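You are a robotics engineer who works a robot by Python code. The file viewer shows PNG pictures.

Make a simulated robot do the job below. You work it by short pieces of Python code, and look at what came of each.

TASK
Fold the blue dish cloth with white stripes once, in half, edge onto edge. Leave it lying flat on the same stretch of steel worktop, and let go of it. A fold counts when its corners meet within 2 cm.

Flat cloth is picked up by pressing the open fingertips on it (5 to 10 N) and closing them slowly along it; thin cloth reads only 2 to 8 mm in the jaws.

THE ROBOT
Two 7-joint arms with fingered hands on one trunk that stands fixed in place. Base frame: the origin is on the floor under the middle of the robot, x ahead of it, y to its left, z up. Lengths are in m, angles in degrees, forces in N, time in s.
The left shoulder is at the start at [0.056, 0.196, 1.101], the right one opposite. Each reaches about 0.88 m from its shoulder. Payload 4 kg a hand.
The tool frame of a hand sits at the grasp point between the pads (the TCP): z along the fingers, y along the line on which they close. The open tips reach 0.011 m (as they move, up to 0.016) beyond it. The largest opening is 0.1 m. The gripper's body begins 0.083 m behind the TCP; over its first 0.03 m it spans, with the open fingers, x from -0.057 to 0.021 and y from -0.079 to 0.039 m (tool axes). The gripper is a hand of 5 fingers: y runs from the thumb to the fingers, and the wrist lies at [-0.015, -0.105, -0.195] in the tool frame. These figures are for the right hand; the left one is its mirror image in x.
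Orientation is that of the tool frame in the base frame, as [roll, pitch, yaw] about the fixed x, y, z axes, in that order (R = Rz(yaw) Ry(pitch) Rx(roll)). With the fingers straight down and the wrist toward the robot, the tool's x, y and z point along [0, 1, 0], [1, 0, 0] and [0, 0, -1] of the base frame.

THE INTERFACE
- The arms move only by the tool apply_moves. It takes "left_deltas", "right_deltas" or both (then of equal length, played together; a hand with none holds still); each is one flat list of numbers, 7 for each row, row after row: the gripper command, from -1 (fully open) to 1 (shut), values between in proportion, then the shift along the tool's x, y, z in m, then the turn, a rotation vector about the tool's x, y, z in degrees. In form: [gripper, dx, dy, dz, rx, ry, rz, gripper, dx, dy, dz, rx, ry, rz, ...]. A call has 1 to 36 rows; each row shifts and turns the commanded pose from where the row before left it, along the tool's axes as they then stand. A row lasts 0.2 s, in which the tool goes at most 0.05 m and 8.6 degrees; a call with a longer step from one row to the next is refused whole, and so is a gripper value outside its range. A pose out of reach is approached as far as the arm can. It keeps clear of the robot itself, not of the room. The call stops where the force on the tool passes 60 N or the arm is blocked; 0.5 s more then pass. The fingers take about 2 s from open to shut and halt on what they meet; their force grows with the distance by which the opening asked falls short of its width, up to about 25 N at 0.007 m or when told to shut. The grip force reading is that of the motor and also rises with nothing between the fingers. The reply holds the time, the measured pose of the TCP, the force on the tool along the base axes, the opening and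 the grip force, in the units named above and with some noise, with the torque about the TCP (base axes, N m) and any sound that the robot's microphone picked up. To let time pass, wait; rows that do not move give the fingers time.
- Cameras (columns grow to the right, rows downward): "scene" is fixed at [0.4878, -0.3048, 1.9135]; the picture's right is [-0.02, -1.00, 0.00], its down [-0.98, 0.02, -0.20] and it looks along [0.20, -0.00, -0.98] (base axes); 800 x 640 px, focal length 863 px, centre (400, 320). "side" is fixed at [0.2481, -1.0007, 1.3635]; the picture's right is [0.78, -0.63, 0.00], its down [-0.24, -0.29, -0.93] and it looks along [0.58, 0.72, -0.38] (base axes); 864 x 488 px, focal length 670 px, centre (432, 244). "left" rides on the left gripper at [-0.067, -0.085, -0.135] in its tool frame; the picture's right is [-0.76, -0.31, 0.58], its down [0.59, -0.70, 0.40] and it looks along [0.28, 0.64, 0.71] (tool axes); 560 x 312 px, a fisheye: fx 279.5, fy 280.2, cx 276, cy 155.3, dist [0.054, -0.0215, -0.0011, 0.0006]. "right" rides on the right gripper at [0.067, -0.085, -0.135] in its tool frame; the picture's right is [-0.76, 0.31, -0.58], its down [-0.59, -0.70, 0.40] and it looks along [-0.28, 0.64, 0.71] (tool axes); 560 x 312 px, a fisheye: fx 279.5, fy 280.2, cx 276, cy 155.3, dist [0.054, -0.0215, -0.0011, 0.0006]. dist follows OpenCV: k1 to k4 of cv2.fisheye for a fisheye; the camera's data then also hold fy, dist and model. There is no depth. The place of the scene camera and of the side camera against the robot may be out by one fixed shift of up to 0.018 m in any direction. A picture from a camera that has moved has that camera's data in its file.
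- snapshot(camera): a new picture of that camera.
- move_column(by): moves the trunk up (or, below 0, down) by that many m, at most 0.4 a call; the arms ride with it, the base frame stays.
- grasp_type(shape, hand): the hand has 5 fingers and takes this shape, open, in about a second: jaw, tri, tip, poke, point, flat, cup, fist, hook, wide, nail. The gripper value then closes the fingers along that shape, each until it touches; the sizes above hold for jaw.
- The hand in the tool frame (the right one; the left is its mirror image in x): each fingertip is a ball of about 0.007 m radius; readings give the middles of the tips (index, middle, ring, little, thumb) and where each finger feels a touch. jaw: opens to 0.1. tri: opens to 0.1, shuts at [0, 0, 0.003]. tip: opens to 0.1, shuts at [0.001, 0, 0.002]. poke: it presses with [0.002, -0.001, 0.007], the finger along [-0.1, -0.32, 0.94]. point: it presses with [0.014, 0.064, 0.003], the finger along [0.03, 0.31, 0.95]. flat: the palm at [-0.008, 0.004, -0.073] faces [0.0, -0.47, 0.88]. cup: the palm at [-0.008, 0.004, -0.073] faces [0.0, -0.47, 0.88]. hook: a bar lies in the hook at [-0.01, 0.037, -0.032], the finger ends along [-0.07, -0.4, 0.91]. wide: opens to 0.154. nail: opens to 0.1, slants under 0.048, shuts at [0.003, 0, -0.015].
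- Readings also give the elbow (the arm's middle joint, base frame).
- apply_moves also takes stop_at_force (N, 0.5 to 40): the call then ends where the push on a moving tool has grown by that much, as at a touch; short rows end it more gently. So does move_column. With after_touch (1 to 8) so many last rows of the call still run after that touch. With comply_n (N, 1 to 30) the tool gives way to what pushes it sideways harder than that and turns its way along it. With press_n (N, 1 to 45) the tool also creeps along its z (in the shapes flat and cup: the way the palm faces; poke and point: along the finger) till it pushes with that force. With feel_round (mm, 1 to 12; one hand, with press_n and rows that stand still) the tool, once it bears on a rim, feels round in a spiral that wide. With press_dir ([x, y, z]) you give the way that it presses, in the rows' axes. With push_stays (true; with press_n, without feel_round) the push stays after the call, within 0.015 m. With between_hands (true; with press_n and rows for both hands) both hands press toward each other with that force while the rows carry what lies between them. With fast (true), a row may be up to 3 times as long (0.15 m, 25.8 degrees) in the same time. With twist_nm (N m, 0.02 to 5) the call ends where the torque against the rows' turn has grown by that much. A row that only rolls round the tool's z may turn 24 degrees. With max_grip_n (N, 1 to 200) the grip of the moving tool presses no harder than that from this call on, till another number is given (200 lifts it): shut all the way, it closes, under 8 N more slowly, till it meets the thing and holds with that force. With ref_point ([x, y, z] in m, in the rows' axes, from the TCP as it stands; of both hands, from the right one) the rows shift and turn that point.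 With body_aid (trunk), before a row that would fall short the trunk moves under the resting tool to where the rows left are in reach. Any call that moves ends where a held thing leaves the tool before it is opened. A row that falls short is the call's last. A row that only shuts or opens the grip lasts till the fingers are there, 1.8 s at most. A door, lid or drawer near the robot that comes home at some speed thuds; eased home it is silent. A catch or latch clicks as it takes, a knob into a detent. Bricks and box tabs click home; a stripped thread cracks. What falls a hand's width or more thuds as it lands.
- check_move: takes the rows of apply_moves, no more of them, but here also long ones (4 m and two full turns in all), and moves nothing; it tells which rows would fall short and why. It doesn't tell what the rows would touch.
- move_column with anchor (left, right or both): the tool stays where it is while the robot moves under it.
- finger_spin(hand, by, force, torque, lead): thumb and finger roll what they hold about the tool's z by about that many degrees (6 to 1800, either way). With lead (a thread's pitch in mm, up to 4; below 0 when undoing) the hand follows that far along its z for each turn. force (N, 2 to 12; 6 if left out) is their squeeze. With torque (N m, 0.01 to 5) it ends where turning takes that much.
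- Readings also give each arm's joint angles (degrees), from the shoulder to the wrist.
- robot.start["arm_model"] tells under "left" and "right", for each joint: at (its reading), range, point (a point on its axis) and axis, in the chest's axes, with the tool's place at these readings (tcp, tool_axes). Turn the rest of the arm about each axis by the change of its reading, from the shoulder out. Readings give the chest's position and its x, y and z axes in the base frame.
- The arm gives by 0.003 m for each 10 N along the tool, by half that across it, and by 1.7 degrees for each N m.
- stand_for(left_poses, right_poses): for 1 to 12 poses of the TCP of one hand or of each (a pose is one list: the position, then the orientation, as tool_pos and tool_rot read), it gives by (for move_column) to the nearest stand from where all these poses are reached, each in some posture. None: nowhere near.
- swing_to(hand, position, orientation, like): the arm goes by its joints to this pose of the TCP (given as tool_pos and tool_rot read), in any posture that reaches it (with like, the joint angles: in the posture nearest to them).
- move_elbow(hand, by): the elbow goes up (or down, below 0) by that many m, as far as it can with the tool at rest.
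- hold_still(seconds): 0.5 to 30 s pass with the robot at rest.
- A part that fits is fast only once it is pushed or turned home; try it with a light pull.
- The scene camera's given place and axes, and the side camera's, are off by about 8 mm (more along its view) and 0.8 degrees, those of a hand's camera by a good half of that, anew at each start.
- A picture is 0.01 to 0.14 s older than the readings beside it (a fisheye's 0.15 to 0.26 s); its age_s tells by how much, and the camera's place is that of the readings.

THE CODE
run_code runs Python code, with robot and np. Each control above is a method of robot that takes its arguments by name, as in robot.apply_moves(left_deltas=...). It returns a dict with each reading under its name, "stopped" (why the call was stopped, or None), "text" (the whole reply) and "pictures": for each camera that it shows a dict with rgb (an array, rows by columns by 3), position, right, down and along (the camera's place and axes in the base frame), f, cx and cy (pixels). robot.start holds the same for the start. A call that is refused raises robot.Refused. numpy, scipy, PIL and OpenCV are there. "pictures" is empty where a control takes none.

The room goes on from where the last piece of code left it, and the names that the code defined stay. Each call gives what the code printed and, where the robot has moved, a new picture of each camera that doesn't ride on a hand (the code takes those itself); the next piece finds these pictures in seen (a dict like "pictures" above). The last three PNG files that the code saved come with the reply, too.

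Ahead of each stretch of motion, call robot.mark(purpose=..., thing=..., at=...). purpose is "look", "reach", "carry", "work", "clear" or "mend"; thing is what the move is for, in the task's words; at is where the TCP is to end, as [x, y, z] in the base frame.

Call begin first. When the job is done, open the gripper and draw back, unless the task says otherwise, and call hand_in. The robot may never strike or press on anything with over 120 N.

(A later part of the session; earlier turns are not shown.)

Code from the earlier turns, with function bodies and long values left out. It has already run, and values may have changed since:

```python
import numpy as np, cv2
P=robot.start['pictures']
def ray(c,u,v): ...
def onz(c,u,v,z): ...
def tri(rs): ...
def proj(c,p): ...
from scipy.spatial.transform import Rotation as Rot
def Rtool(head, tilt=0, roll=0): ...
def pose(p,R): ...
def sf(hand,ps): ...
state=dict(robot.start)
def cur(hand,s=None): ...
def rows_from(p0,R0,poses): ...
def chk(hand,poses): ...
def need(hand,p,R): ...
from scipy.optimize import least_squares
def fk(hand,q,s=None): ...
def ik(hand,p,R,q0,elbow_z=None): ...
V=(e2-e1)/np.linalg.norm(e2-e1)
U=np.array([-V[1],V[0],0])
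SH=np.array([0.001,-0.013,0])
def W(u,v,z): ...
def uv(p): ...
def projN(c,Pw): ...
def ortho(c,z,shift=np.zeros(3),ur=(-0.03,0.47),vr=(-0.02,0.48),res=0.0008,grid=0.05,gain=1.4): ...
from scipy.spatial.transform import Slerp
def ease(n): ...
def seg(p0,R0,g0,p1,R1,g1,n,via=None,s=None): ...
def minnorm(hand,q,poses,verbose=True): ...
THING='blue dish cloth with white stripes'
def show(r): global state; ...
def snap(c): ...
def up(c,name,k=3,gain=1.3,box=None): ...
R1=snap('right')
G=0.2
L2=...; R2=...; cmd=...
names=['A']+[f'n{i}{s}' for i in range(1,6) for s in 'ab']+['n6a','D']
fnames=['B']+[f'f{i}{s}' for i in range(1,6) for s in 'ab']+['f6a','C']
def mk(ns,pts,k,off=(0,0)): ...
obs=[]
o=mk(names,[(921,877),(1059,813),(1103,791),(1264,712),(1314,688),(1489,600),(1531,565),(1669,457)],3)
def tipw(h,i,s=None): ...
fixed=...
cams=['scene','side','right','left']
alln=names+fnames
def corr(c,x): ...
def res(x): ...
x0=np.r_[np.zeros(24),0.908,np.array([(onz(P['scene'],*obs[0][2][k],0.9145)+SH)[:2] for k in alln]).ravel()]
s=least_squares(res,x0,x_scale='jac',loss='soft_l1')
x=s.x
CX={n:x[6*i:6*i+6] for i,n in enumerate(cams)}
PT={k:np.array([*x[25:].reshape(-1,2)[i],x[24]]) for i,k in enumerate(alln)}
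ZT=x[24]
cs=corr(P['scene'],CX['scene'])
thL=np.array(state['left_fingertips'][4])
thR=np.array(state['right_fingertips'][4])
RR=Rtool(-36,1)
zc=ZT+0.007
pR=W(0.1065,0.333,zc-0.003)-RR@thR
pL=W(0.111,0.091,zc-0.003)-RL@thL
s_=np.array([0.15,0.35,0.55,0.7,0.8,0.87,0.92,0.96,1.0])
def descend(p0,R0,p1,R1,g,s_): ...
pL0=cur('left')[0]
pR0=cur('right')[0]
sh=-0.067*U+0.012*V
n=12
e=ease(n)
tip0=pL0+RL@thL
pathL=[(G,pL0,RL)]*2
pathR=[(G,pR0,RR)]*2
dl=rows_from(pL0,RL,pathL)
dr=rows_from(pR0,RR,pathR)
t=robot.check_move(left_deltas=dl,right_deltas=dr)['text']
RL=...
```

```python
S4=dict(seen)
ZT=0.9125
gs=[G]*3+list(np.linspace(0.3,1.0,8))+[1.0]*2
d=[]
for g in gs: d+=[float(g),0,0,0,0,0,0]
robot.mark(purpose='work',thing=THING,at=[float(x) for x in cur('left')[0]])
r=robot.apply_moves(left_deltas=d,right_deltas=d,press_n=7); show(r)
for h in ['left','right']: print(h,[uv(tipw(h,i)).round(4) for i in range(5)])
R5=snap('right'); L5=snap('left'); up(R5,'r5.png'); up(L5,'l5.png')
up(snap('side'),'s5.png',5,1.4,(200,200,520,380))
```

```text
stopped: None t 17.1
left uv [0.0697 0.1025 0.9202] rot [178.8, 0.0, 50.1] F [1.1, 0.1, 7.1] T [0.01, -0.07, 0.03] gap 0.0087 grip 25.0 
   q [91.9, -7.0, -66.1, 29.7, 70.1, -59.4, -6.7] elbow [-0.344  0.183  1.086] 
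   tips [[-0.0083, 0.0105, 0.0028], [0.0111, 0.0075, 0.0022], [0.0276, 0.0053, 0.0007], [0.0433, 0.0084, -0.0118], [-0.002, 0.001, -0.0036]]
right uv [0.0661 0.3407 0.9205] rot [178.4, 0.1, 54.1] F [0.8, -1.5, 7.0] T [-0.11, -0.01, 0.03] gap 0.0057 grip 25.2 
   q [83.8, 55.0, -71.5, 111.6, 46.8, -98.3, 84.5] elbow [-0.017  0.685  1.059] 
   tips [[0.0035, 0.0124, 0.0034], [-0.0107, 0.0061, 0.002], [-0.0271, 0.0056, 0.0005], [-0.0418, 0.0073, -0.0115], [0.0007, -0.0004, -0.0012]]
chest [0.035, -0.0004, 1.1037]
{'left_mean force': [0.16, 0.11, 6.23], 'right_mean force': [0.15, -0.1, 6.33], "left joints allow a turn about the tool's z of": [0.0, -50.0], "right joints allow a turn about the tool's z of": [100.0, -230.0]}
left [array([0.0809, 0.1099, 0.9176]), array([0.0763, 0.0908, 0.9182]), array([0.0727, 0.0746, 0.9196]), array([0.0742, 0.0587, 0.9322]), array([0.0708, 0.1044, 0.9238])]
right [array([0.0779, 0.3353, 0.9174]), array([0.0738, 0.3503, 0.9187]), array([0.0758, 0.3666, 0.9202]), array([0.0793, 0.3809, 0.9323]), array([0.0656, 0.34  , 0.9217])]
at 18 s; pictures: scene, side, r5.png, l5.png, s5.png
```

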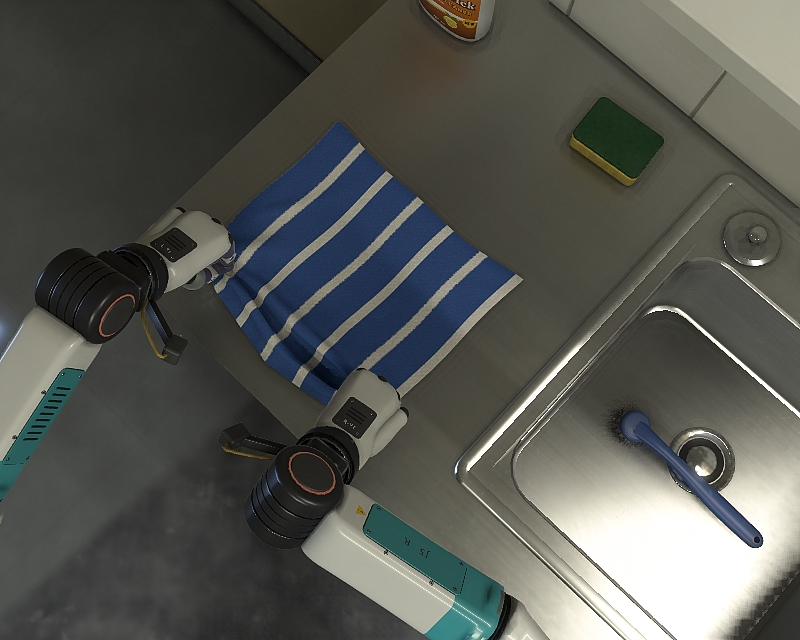

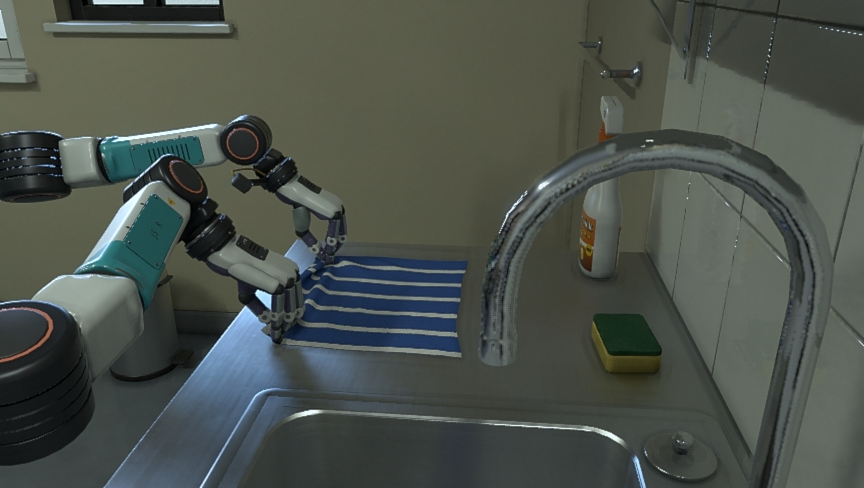

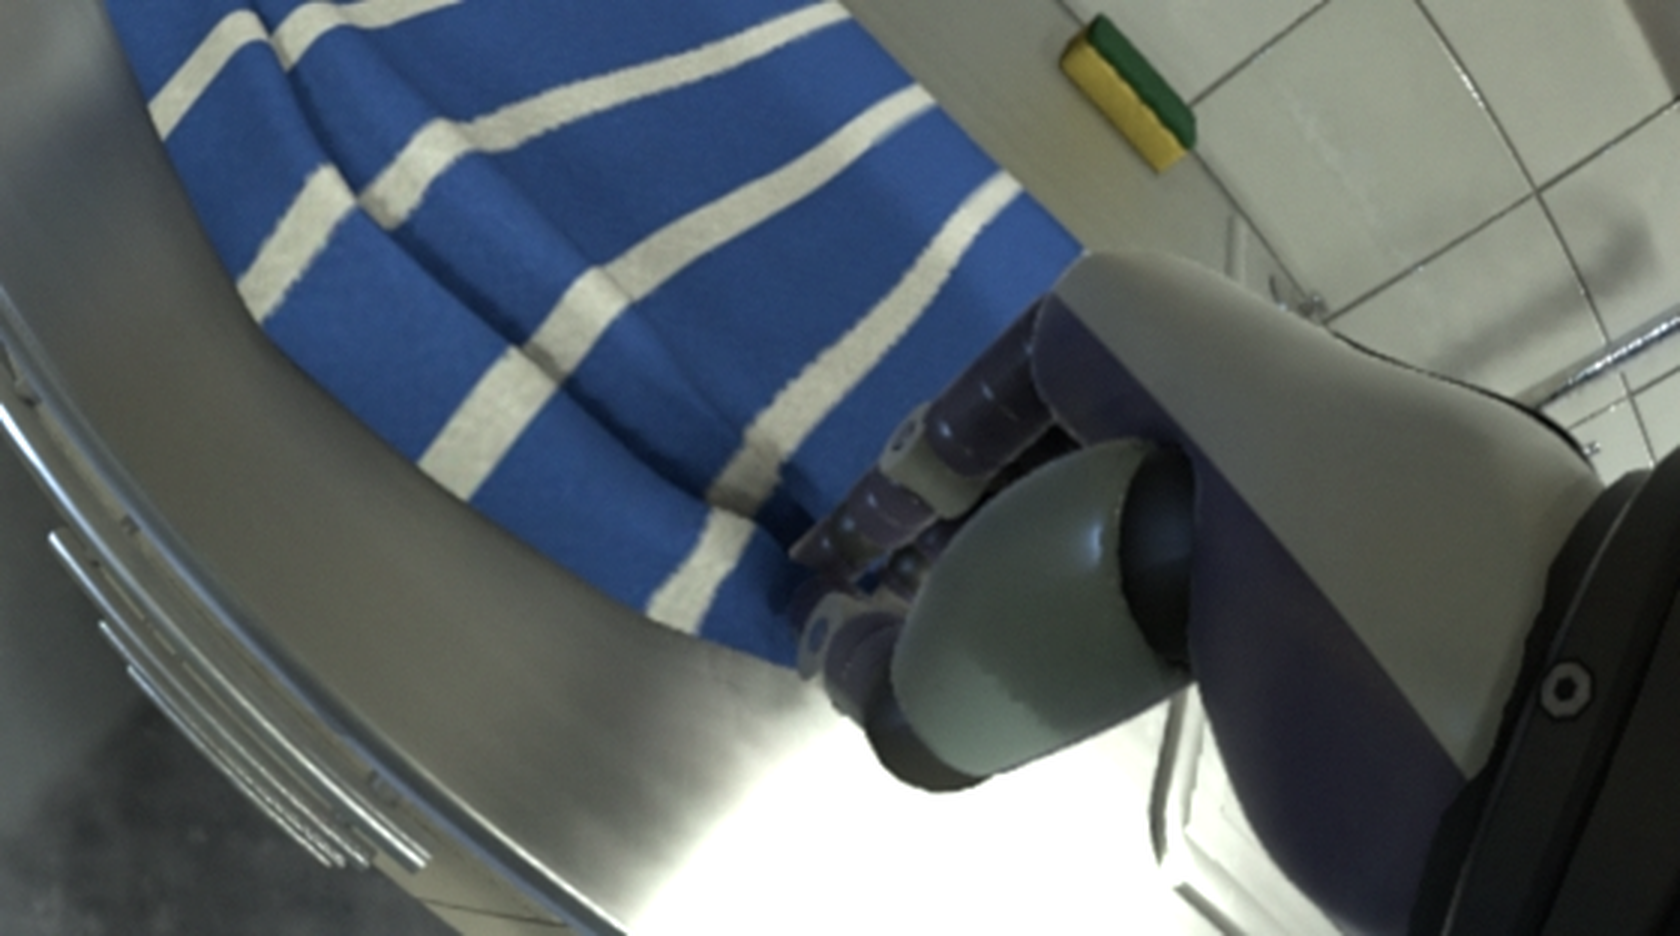

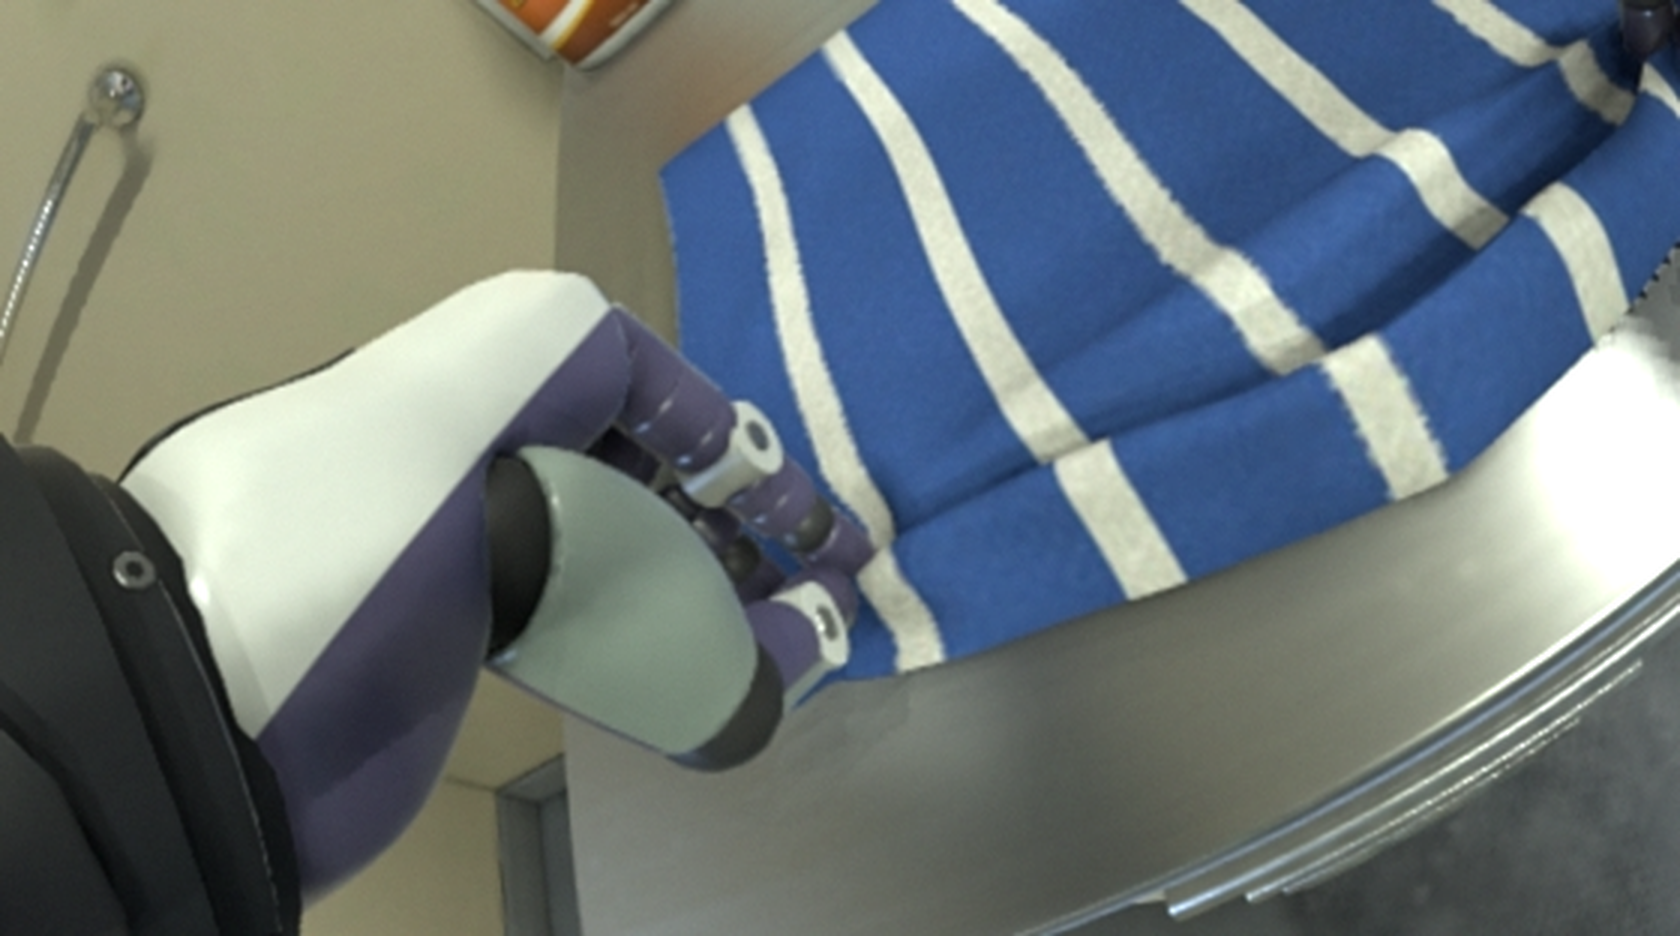

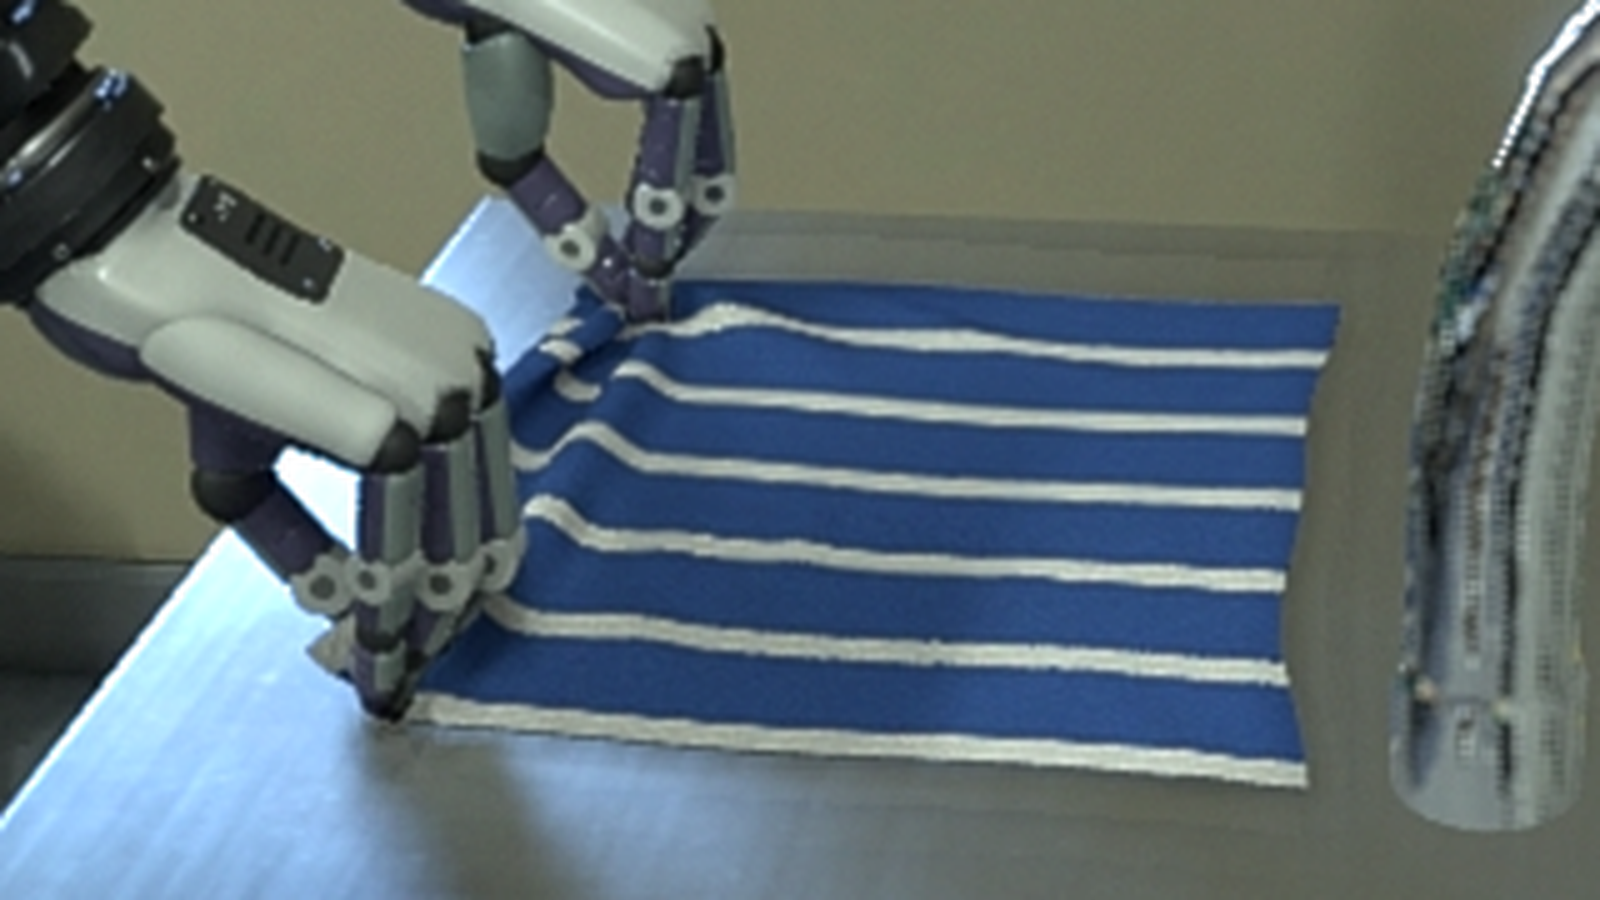

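```python
def scene_uv(c,u,v,z=None): return uv(onz(corr(c,CX['scene']),u,v,z or ZT))
print('far corners now',scene_uv(seen['scene'],338,122).round(3),scene_uv(seen['scene'],523,279).round(3))
pL0=cur('left')[0]; pR0=cur('right')[0]
RL1=Rtool(-40,14); RR1=Rtool(-36,6)
pL1=W(0.035,0.1025,1.0); pR1=W(0.032,0.3425,1.0)
pathL=seg(pL0,RL,1,pL1,RL1,1,12,via=pL0+[0,0,0.05]); pathR=seg(pR0,RR,1,pR1,RR1,1,12,via=pR0+[0,0,0.05])
dl=rows_from(pL0,RL,pathL); dr=rows_from(pR0,RR,pathR)
t=robot.check_move(left_deltas=dl,right_deltas=dr)['text']; print(t)
if 'every row is in reach' in t:
    robot.mark(purpose='work',thing=THING,at=[float(x) for x in pL1])
    r=robot.apply_moves(left_deltas=dl,right_deltas=dr); show(r); RL,RR=RL1,RR1
    R6=snap('right'); L6=snap('left'); up(R6,'r6.png'); up(L6,'l6.png')
    up(snap('side'),'s6.png',5,1.4,(180,180,500,380))
```

```text
far corners now [0.307 0.076 0.912] [0.314 0.375 0.912]
every row is in reach
left fingertips at the last pose, as now bent (base frame): [[0.725, -0.095, 0.996], [0.733, -0.078, 0.995], [0.739, -0.064, 0.995], [0.748, -0.05, 1.009], [0.722, -0.086, 0.999]]
right fingertips at the last pose, as now bent (base frame): [[0.563, -0.251, 0.994], [0.546, -0.264, 0.994], [0.537, -0.277, 0.995], [0.528, -0.289, 1.008], [0.55, -0.249, 0.997]]
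stopped: None t 21.3
left uv [0.0373 0.1006 0.9966] rot [166.0, -0.1, 50.2] F [0.6, -0.4, 0.4] T [0.02, -0.02, -0.02] gap 0.0003 grip 25.2 
   q [92.2, 12.5, -70.6, 65.5, 67.5, -54.6, 13.0] elbow [-0.422  0.097  1.087] 
   tips [[-0.0061, 0.0105, 0.0032], [0.0125, 0.0056, 0.0022], [0.0273, 0.0008, 0.0011], [0.0435, 0.0033, -0.0134], [-0.0012, 0.0032, -0.0022]]
right uv [0.0332 0.3419 0.9957] rot [174.1, -0.1, 53.8] F [-0.3, -0.4, -0.8] T [-0.03, 0.03, 0.01] gap 0.0057 grip 25.1 
   q [89.7, 53.0, -67.7, 118.6, 49.0, -109.7, 86.8] elbow [-0.016  0.671  1.086] 
   tips [[0.0088, 0.0123, 0.0023], [-0.0113, 0.0034, 0.0027], [-0.0271, 0.0056, 0.0005], [-0.0418, 0.0073, -0.0115], [0.0028, -0.0001, -0.0019]]
chest [0.0364, 0.0006, 1.1057]
{"left joints allow a turn about the tool's z of": [40.0, -100.0], "right joints allow a turn about the tool's z of": [100.0, -240.0]}
at 21 s; pictures: scene, side, r6.png, l6.png, s6.png
```

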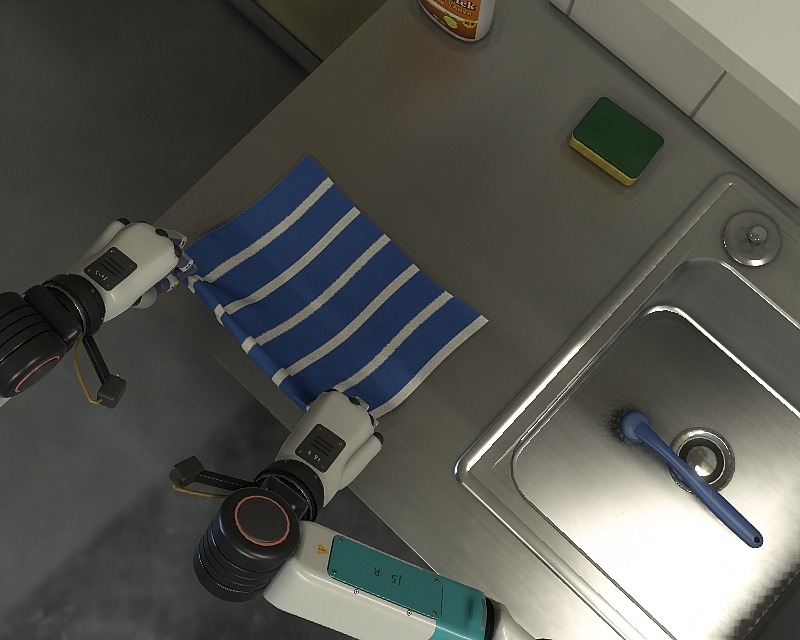

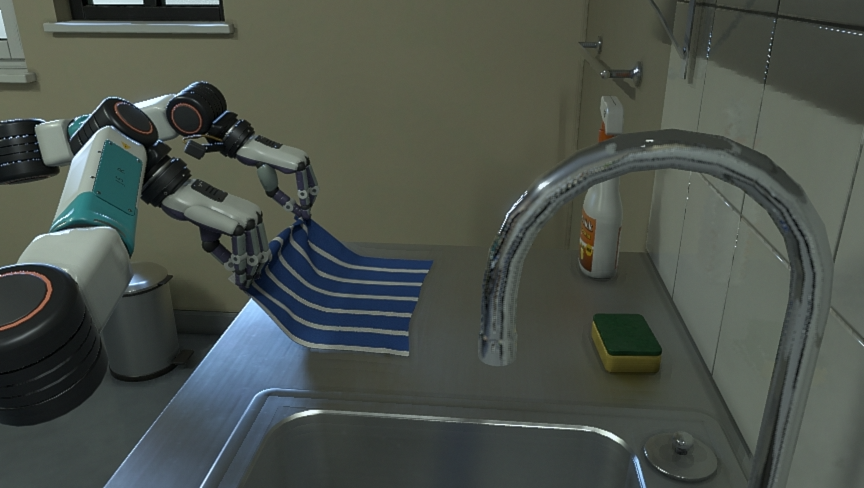

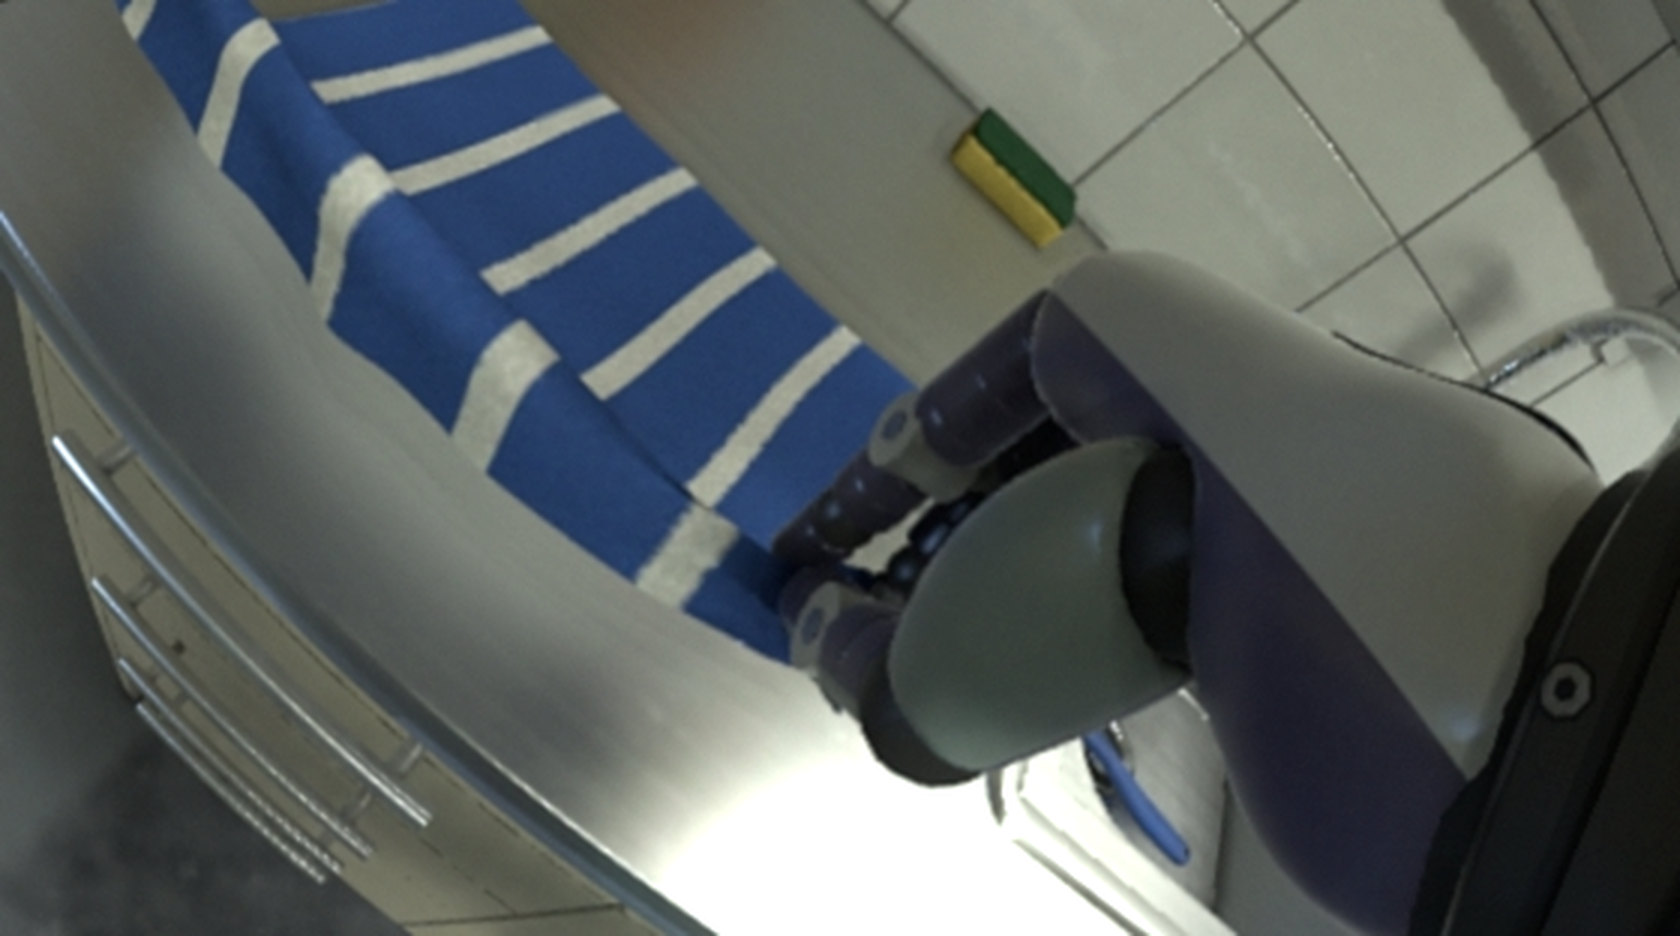

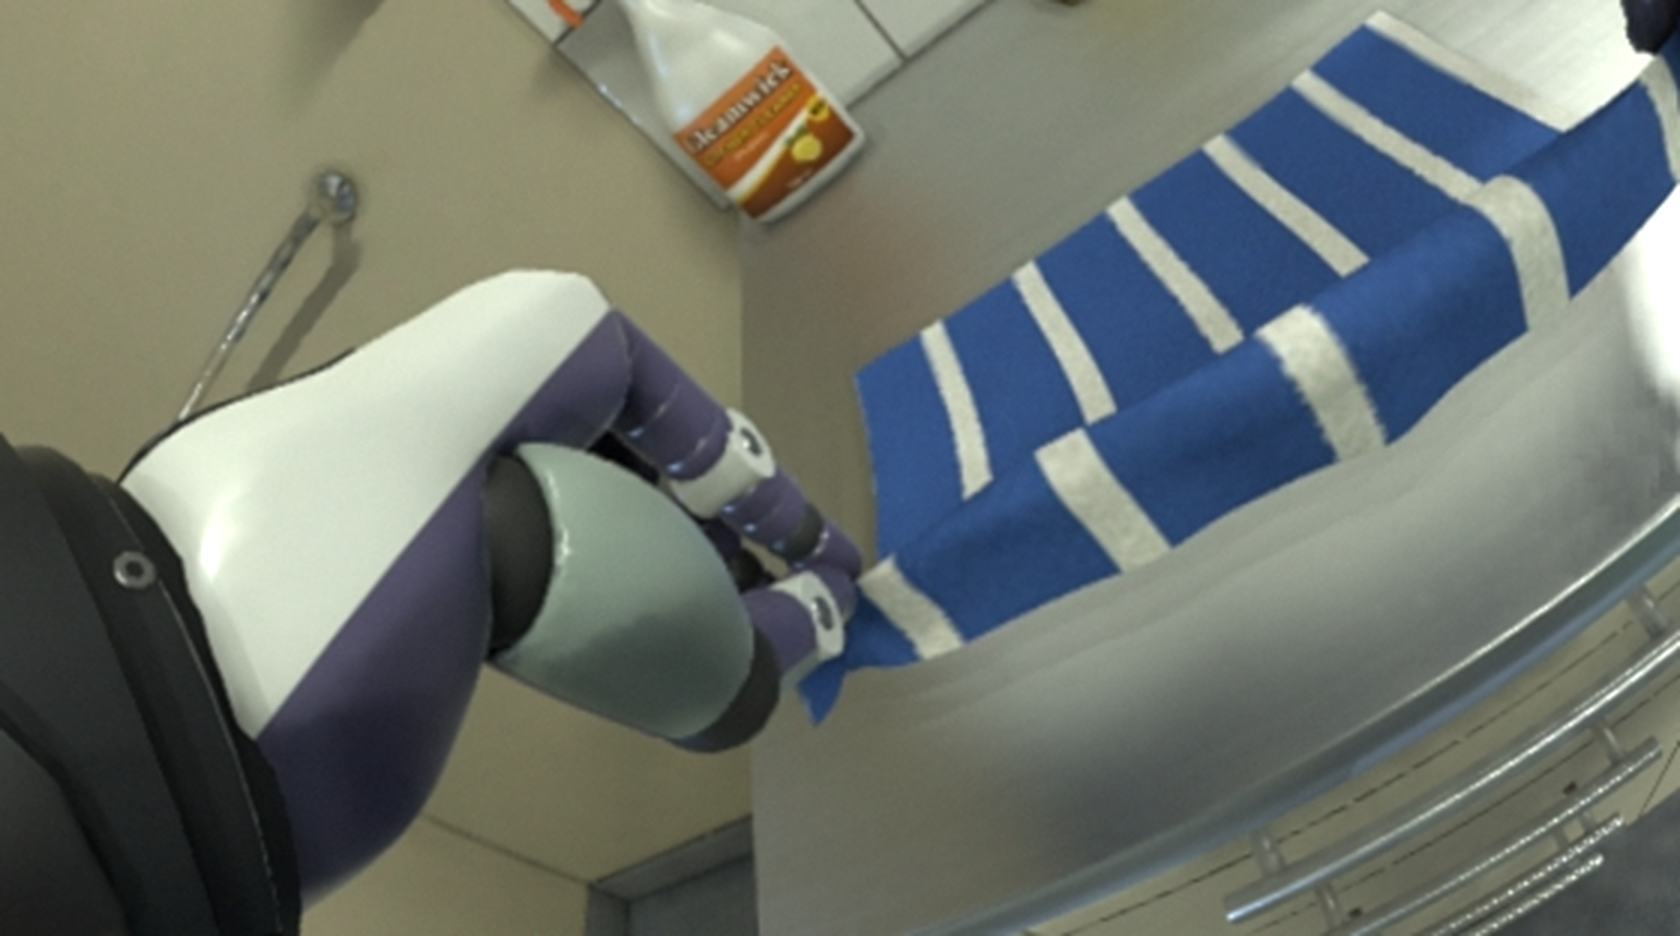

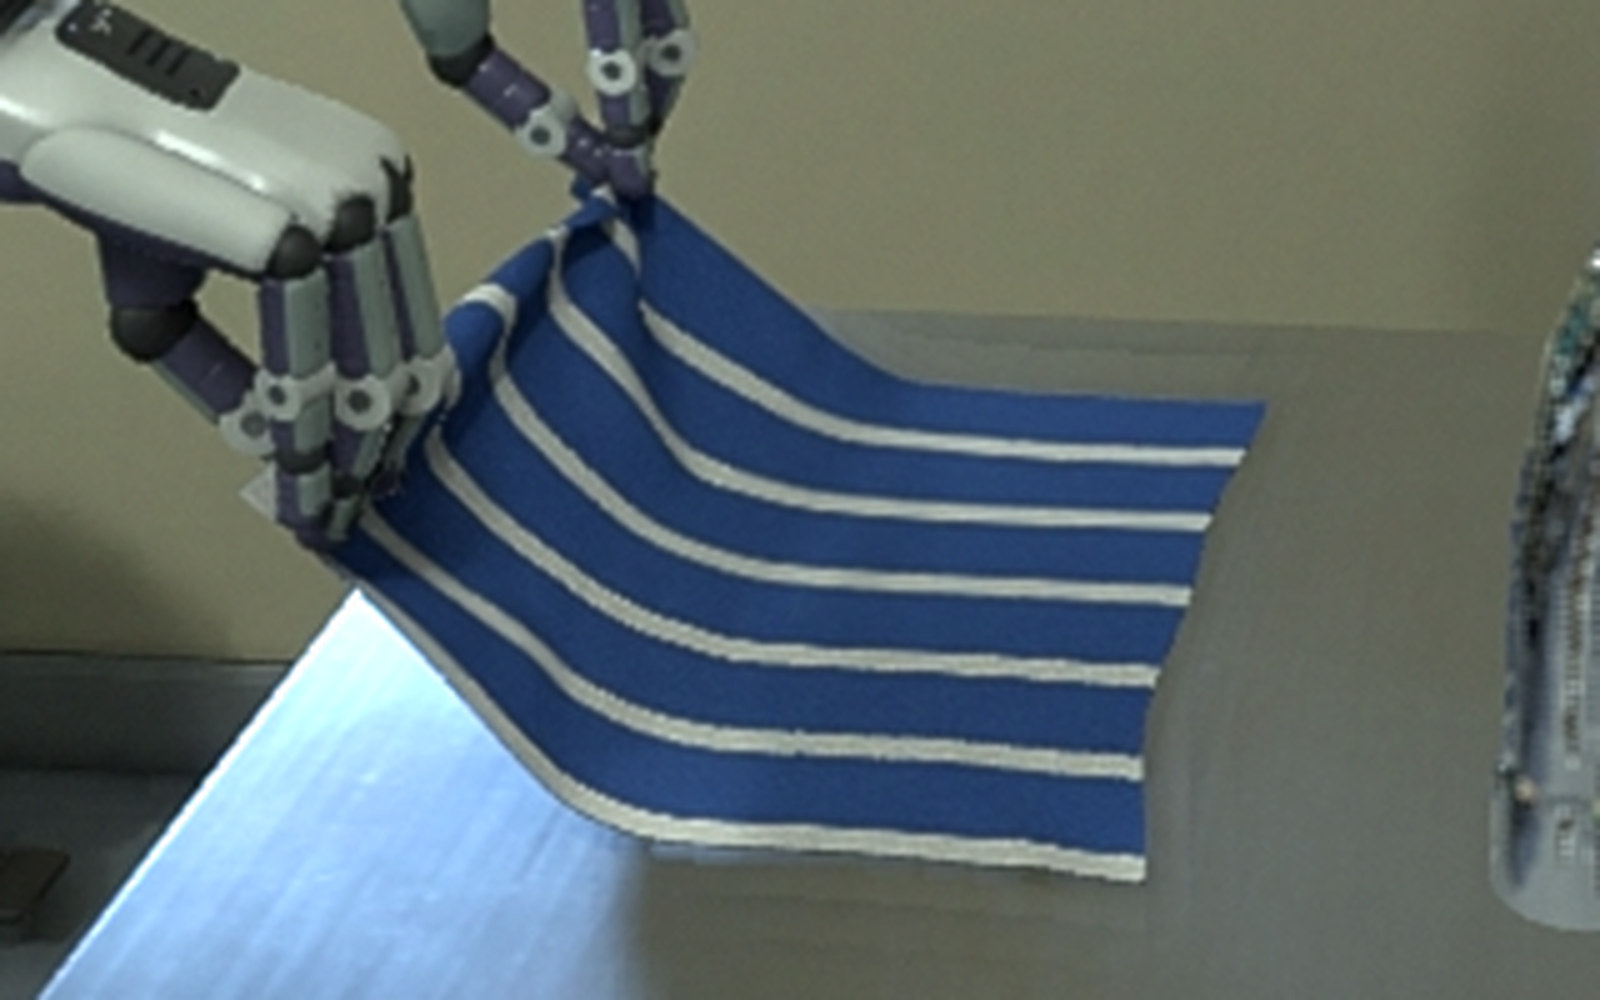

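```python
S6=dict(seen)
cR=corr(R6,CX['right']); cL=corr(L6,CX['left']); cS=corr(S6['scene'],CX['scene']); cD=corr(S6['side'],CX['side'])
for n,a,b in [('n2a',(196,137),(1121,572)),('n2b',(220,167),(1171,547)),('n3a',(310,283),(1338,462)),('n3b',(330,322),(1387,442)),('n4a',(451,433),(1527,330)),('n4b',(486,470),(1570,298))]:
    p,e=tri([ray(cR,a[0]/3,a[1]/3),ray(cL,b[0]/3,b[1]/3)]); print(n,uv(p).round(4),np.round(e,4))
print('B',uv(onz(cS,308,154,ZT)).round(4),uv(onz(cL,854/3,376/3,ZT)).round(4),uv(onz(cD,180+1266/5,180+402/5,ZT)).round(4))
print('C',uv(onz(cS,489,320,ZT)).round(4),uv(onz(cL,1380/3,10/3,ZT)).round(4),uv(onz(cD,180+1145/5,180+881/5,ZT)).round(4))
for h in ['left','right']: print(h,[uv(tipw(h,i)).round(4) for i in range(5)])
p,e=tri([ray(cL,817/3,725/3),ray(cD,180+572/5,180+190/5)]); print('A',uv(p).round(4),e)
up(S6['scene'],'sc6.png',5,1.6,(150,200,400,440))
up(R6,'r6c.png',8,1.8,(190,130,330,260)); up(L6,'l6c.png',8,1.8,(220,140,360,270))
```

```text
n2a [0.0307 0.1587 0.9649] [0.0004 0.0004]
n2b [0.0302 0.1704 0.9644] [0.0002 0.0002]
n3a [0.0287 0.2095 0.9609] [0.0002 0.0002]
n3b [0.0259 0.2204 0.9604] [0.0001 0.0001]
n4a [0.0258 0.2593 0.9635] [0.0001 0.0001]
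n4b [0.0239 0.2708 0.9657] [0.0001 0.0001]
B [0.2517 0.0781 0.9125] [0.2498 0.0775 0.9125] [0.2507 0.0782 0.9125]
C [0.249  0.3789 0.9125] [0.2471 0.378  0.9125] [0.2485 0.3799 0.9125]
left [array([0.0487, 0.1058, 0.996 ]), array([0.0422, 0.0877, 0.9958]), array([0.036 , 0.0733, 0.9958]), array([0.0336, 0.0573, 1.0105]), array([0.04  , 0.1016, 0.9995])]
right [array([0.0443, 0.3314, 0.9947]), array([0.0385, 0.3526, 0.9933]), array([0.0428, 0.3679, 0.9957]), array([0.0454, 0.3824, 1.0078]), array([0.0325, 0.3392, 0.9976])]
A [0.0227 0.0873 0.9821] [np.float64(0.0008357250013352323), np.float64(0.0008357250013352961)]
at 21 s; pictures: sc6.png, r6c.png, l6c.png
```

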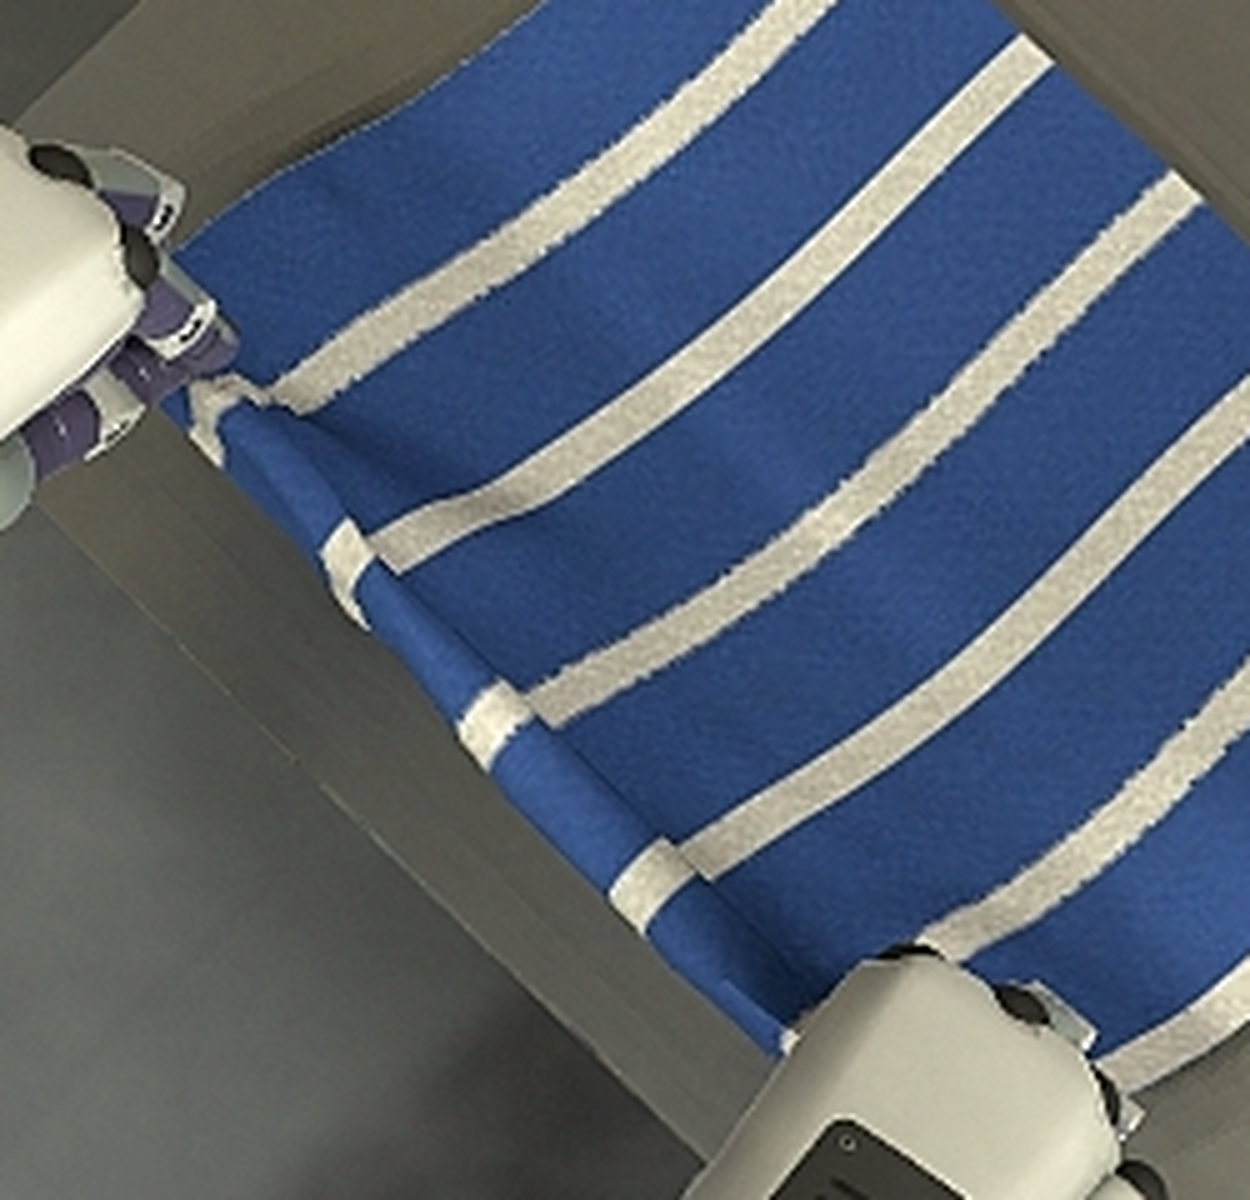

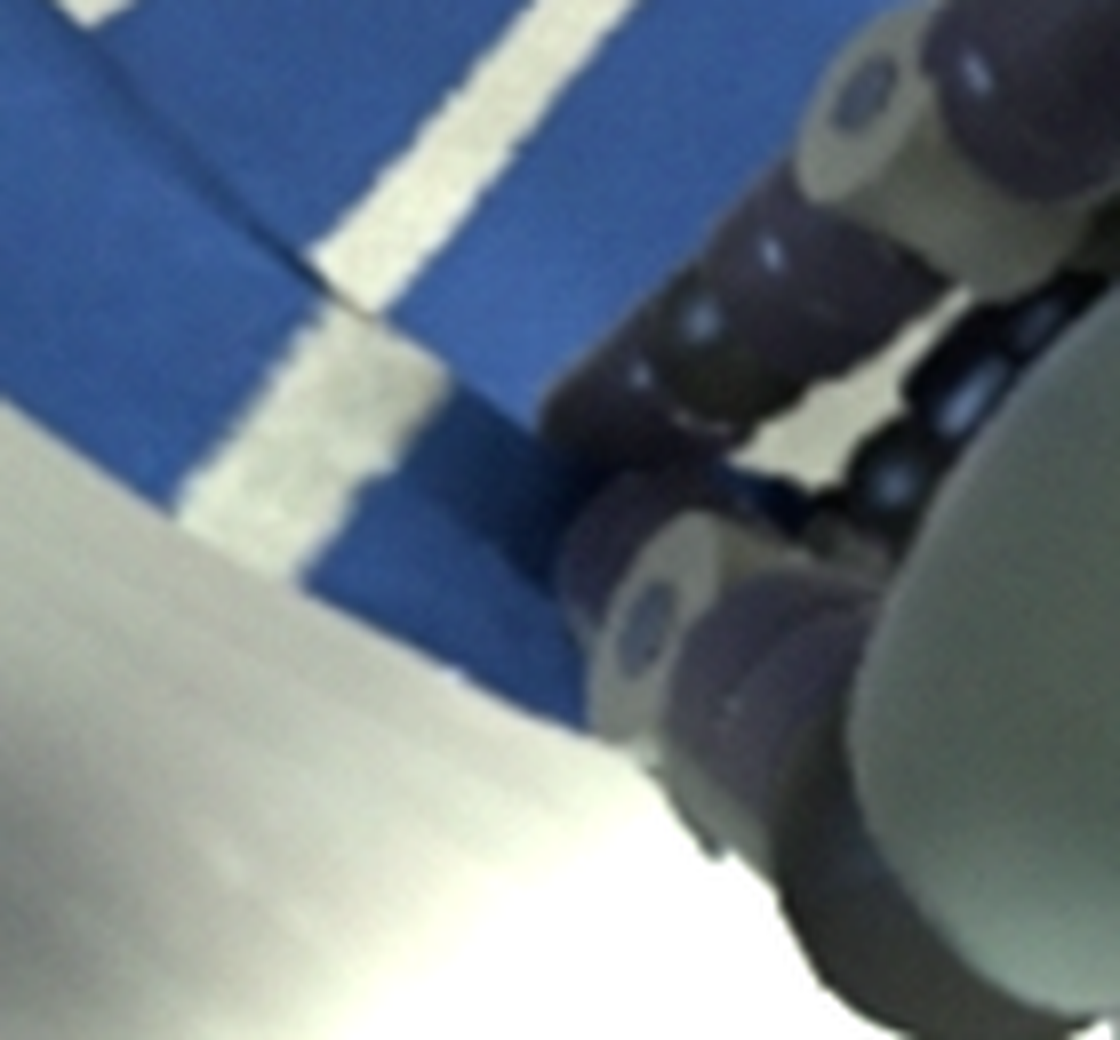

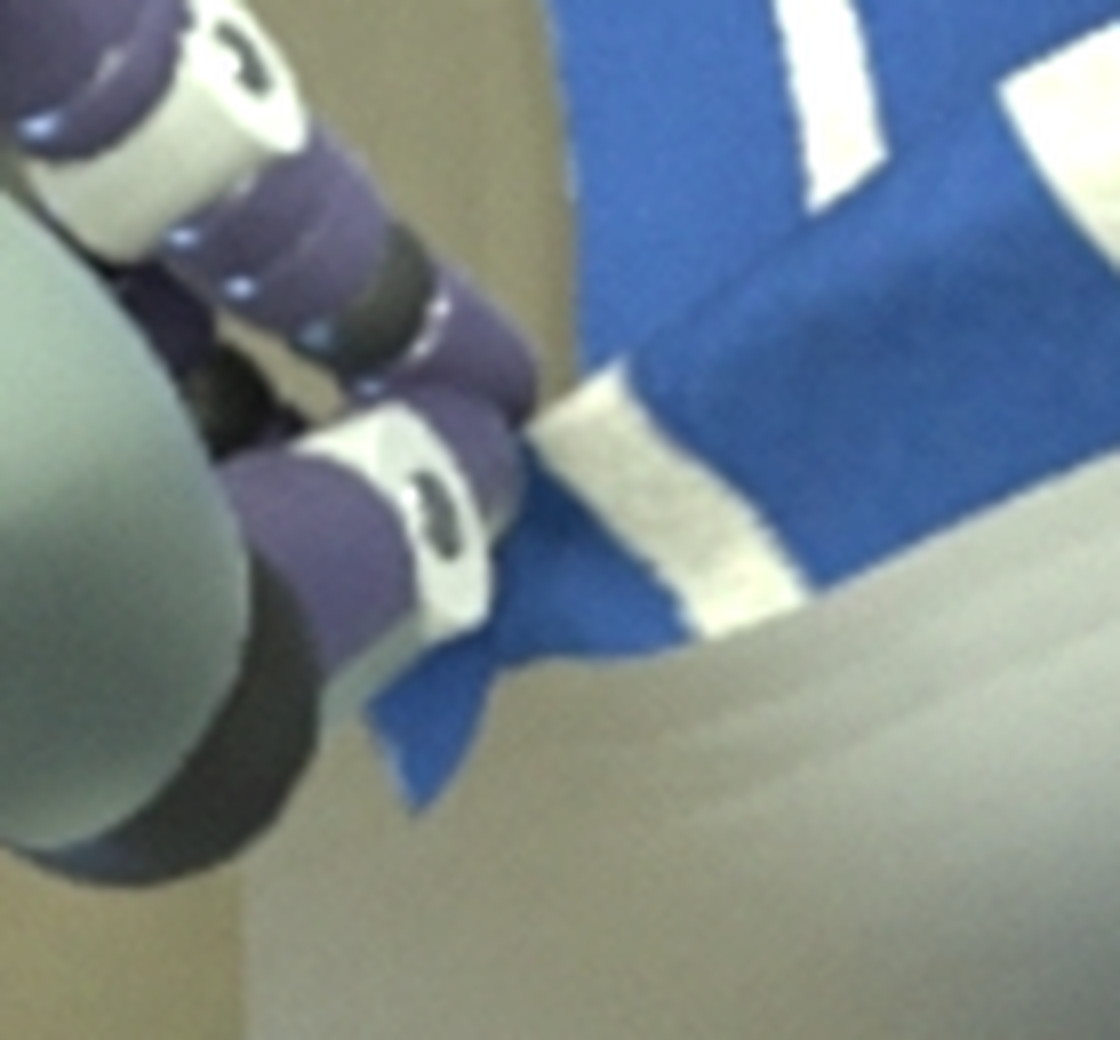

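```python
from scipy.interpolate import PchipInterpolator as PC
def spline(keys,n):
    keys=np.array(keys,float)
    d=np.r_[0,np.cumsum(np.linalg.norm(np.diff(keys[:,:3],axis=0),axis=1))]; d/=d[-1]
    f=PC(d,keys); t=np.arange(1,n+1)/n; s=0.55*t*t*(3-2*t)+0.45*t
    return [(1,W(*k[:3]),Rtool(k[3],k[4])) for k in f(s)]
kL=[(0.036,0.1015,0.998,-40,14),(0.03,0.11,1.1,-40,22),(0.022,0.12,1.19,-40,30),(0.07,0.12,1.135,-39,33),(0.13,0.12,1.078,-37,40),(0.19,0.12,1.025,-35,48),(0.192,0.12,1.005,-35,48),(0.15,0.12,0.975,-38,35),(0.115,0.12,0.935,-40,20)]
kR=[(0.033,0.342,0.997,-36,6),(0.03,0.351,1.1,-36,22),(0.022,0.361,1.19,-36,35),(0.07,0.361,1.135,-36,33),(0.13,0.361,1.078,-36,33),(0.19,0.361,1.025,-36,33),(0.192,0.361,1.005,-36,33),(0.15,0.361,0.975,-36,24),(0.115,0.361,0.935,-36,14)]
fl=lambda K:[(1,W(*k[:3]),Rtool(k[3],k[4])) for k in K]
_=minnorm('left',state['left_joint angles'],fl(kL))
_=minnorm('right',state['right_joint angles'],fl(kR))
pathL=spline(kL,34); pathR=spline(kR,34)
print(robot.check_move(left_deltas=rows_from(*cur('left'),pathL),right_deltas=rows_from(*cur('right'),pathR))['text'])
```

```text
[0.036 0.102 0.998] [ 92.  13. -70.  65.  68. -55.  13.] elbow [-0.423  0.096  1.087] err 0.0
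[0.03 0.11 1.1 ] [ 98.  15. -67.  71.  68. -56.  17.] elbow [-0.436  0.087  1.123] err 0.0
[0.022 0.12  1.19 ] [103.  16. -63.  73.  67. -55.  19.] elbow [-0.444  0.085  1.153] err 0.0
[0.07  0.12  1.135] [ 98.  11. -66.  68.  60. -46.  21.] elbow [-0.419  0.1    1.122] err 0.0
[0.13  0.12  1.078] [ 92.   4. -68.  58.  48. -31.  26.] elbow [-0.385  0.13   1.085] err 0.0
[0.19  0.12  1.025] [ 88.  -9. -70.  33.  40. -11.  28.] elbow [-0.338  0.195  1.065] err 0.0
[0.192 0.12  1.005] [ 87. -11. -71.  30.  40.  -8.  28.] elbow [-0.335  0.202  1.058] err 0.0
[0.15  0.12  0.975] [ 90.  -1. -80.  45.  59. -22.  20.] elbow [-0.365  0.155  1.068] err 0.0
[0.115 0.12  0.935] [ 93.  -0. -85.  44.  77. -34.   8.] elbow [-0.368  0.15   1.082] err 0.0
[0.033 0.342 0.997] [  90.   53.  -68.  118.   49. -110.   86.] elbow [-0.014  0.671  1.087] err 0.0
[0.03  0.351 1.1  ] [ 102.   52.  -70.  124.   43. -115.   84.] elbow [-0.015  0.666  1.136] err 0.0057
[0.022 0.361 1.19 ] [ 116.   51.  -76.  125.   40. -115.   82.] elbow [-0.025  0.67   1.19 ] err 0.0138
[0.07  0.361 1.135] [ 110.   57.  -80.  123.   35. -109.   82.] elbow [-0.021  0.696  1.159] err 0.0
[0.13  0.361 1.078] [104.  61. -84. 118.  28. -97.  83.] elbow [-0.021  0.716  1.131] err 0.0
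[0.19  0.361 1.025] [ 98.  62. -87. 109.  23. -85.  84.] elbow [-0.021  0.722  1.11 ] err 0.0
[0.192 0.361 1.005] [ 97.  62. -88. 109.  21. -84.  86.] elbow [-0.021  0.722  1.104] err 0.0
[0.15  0.361 0.975] [ 96.  62. -87. 113.  29. -88.  87.] elbow [-0.021  0.72   1.101] err 0.0
[0.115 0.361 0.935] [ 94.  61. -87. 114.  38. -90.  89.] elbow [-0.02   0.716  1.095] err 0.0
every row is in reach
left fingertips at the last pose, as now bent (base frame): [[0.767, -0.164, 0.935], [0.775, -0.147, 0.933], [0.78, -0.132, 0.934], [0.788, -0.118, 0.947], [0.763, -0.154, 0.937]]
right fingertips at the last pose, as now bent (base frame): [[0.609, -0.323, 0.935], [0.591, -0.335, 0.934], [0.582, -0.348, 0.936], [0.572, -0.359, 0.949], [0.595, -0.32, 0.937]]
at 21 s; pictures: scene, side
```

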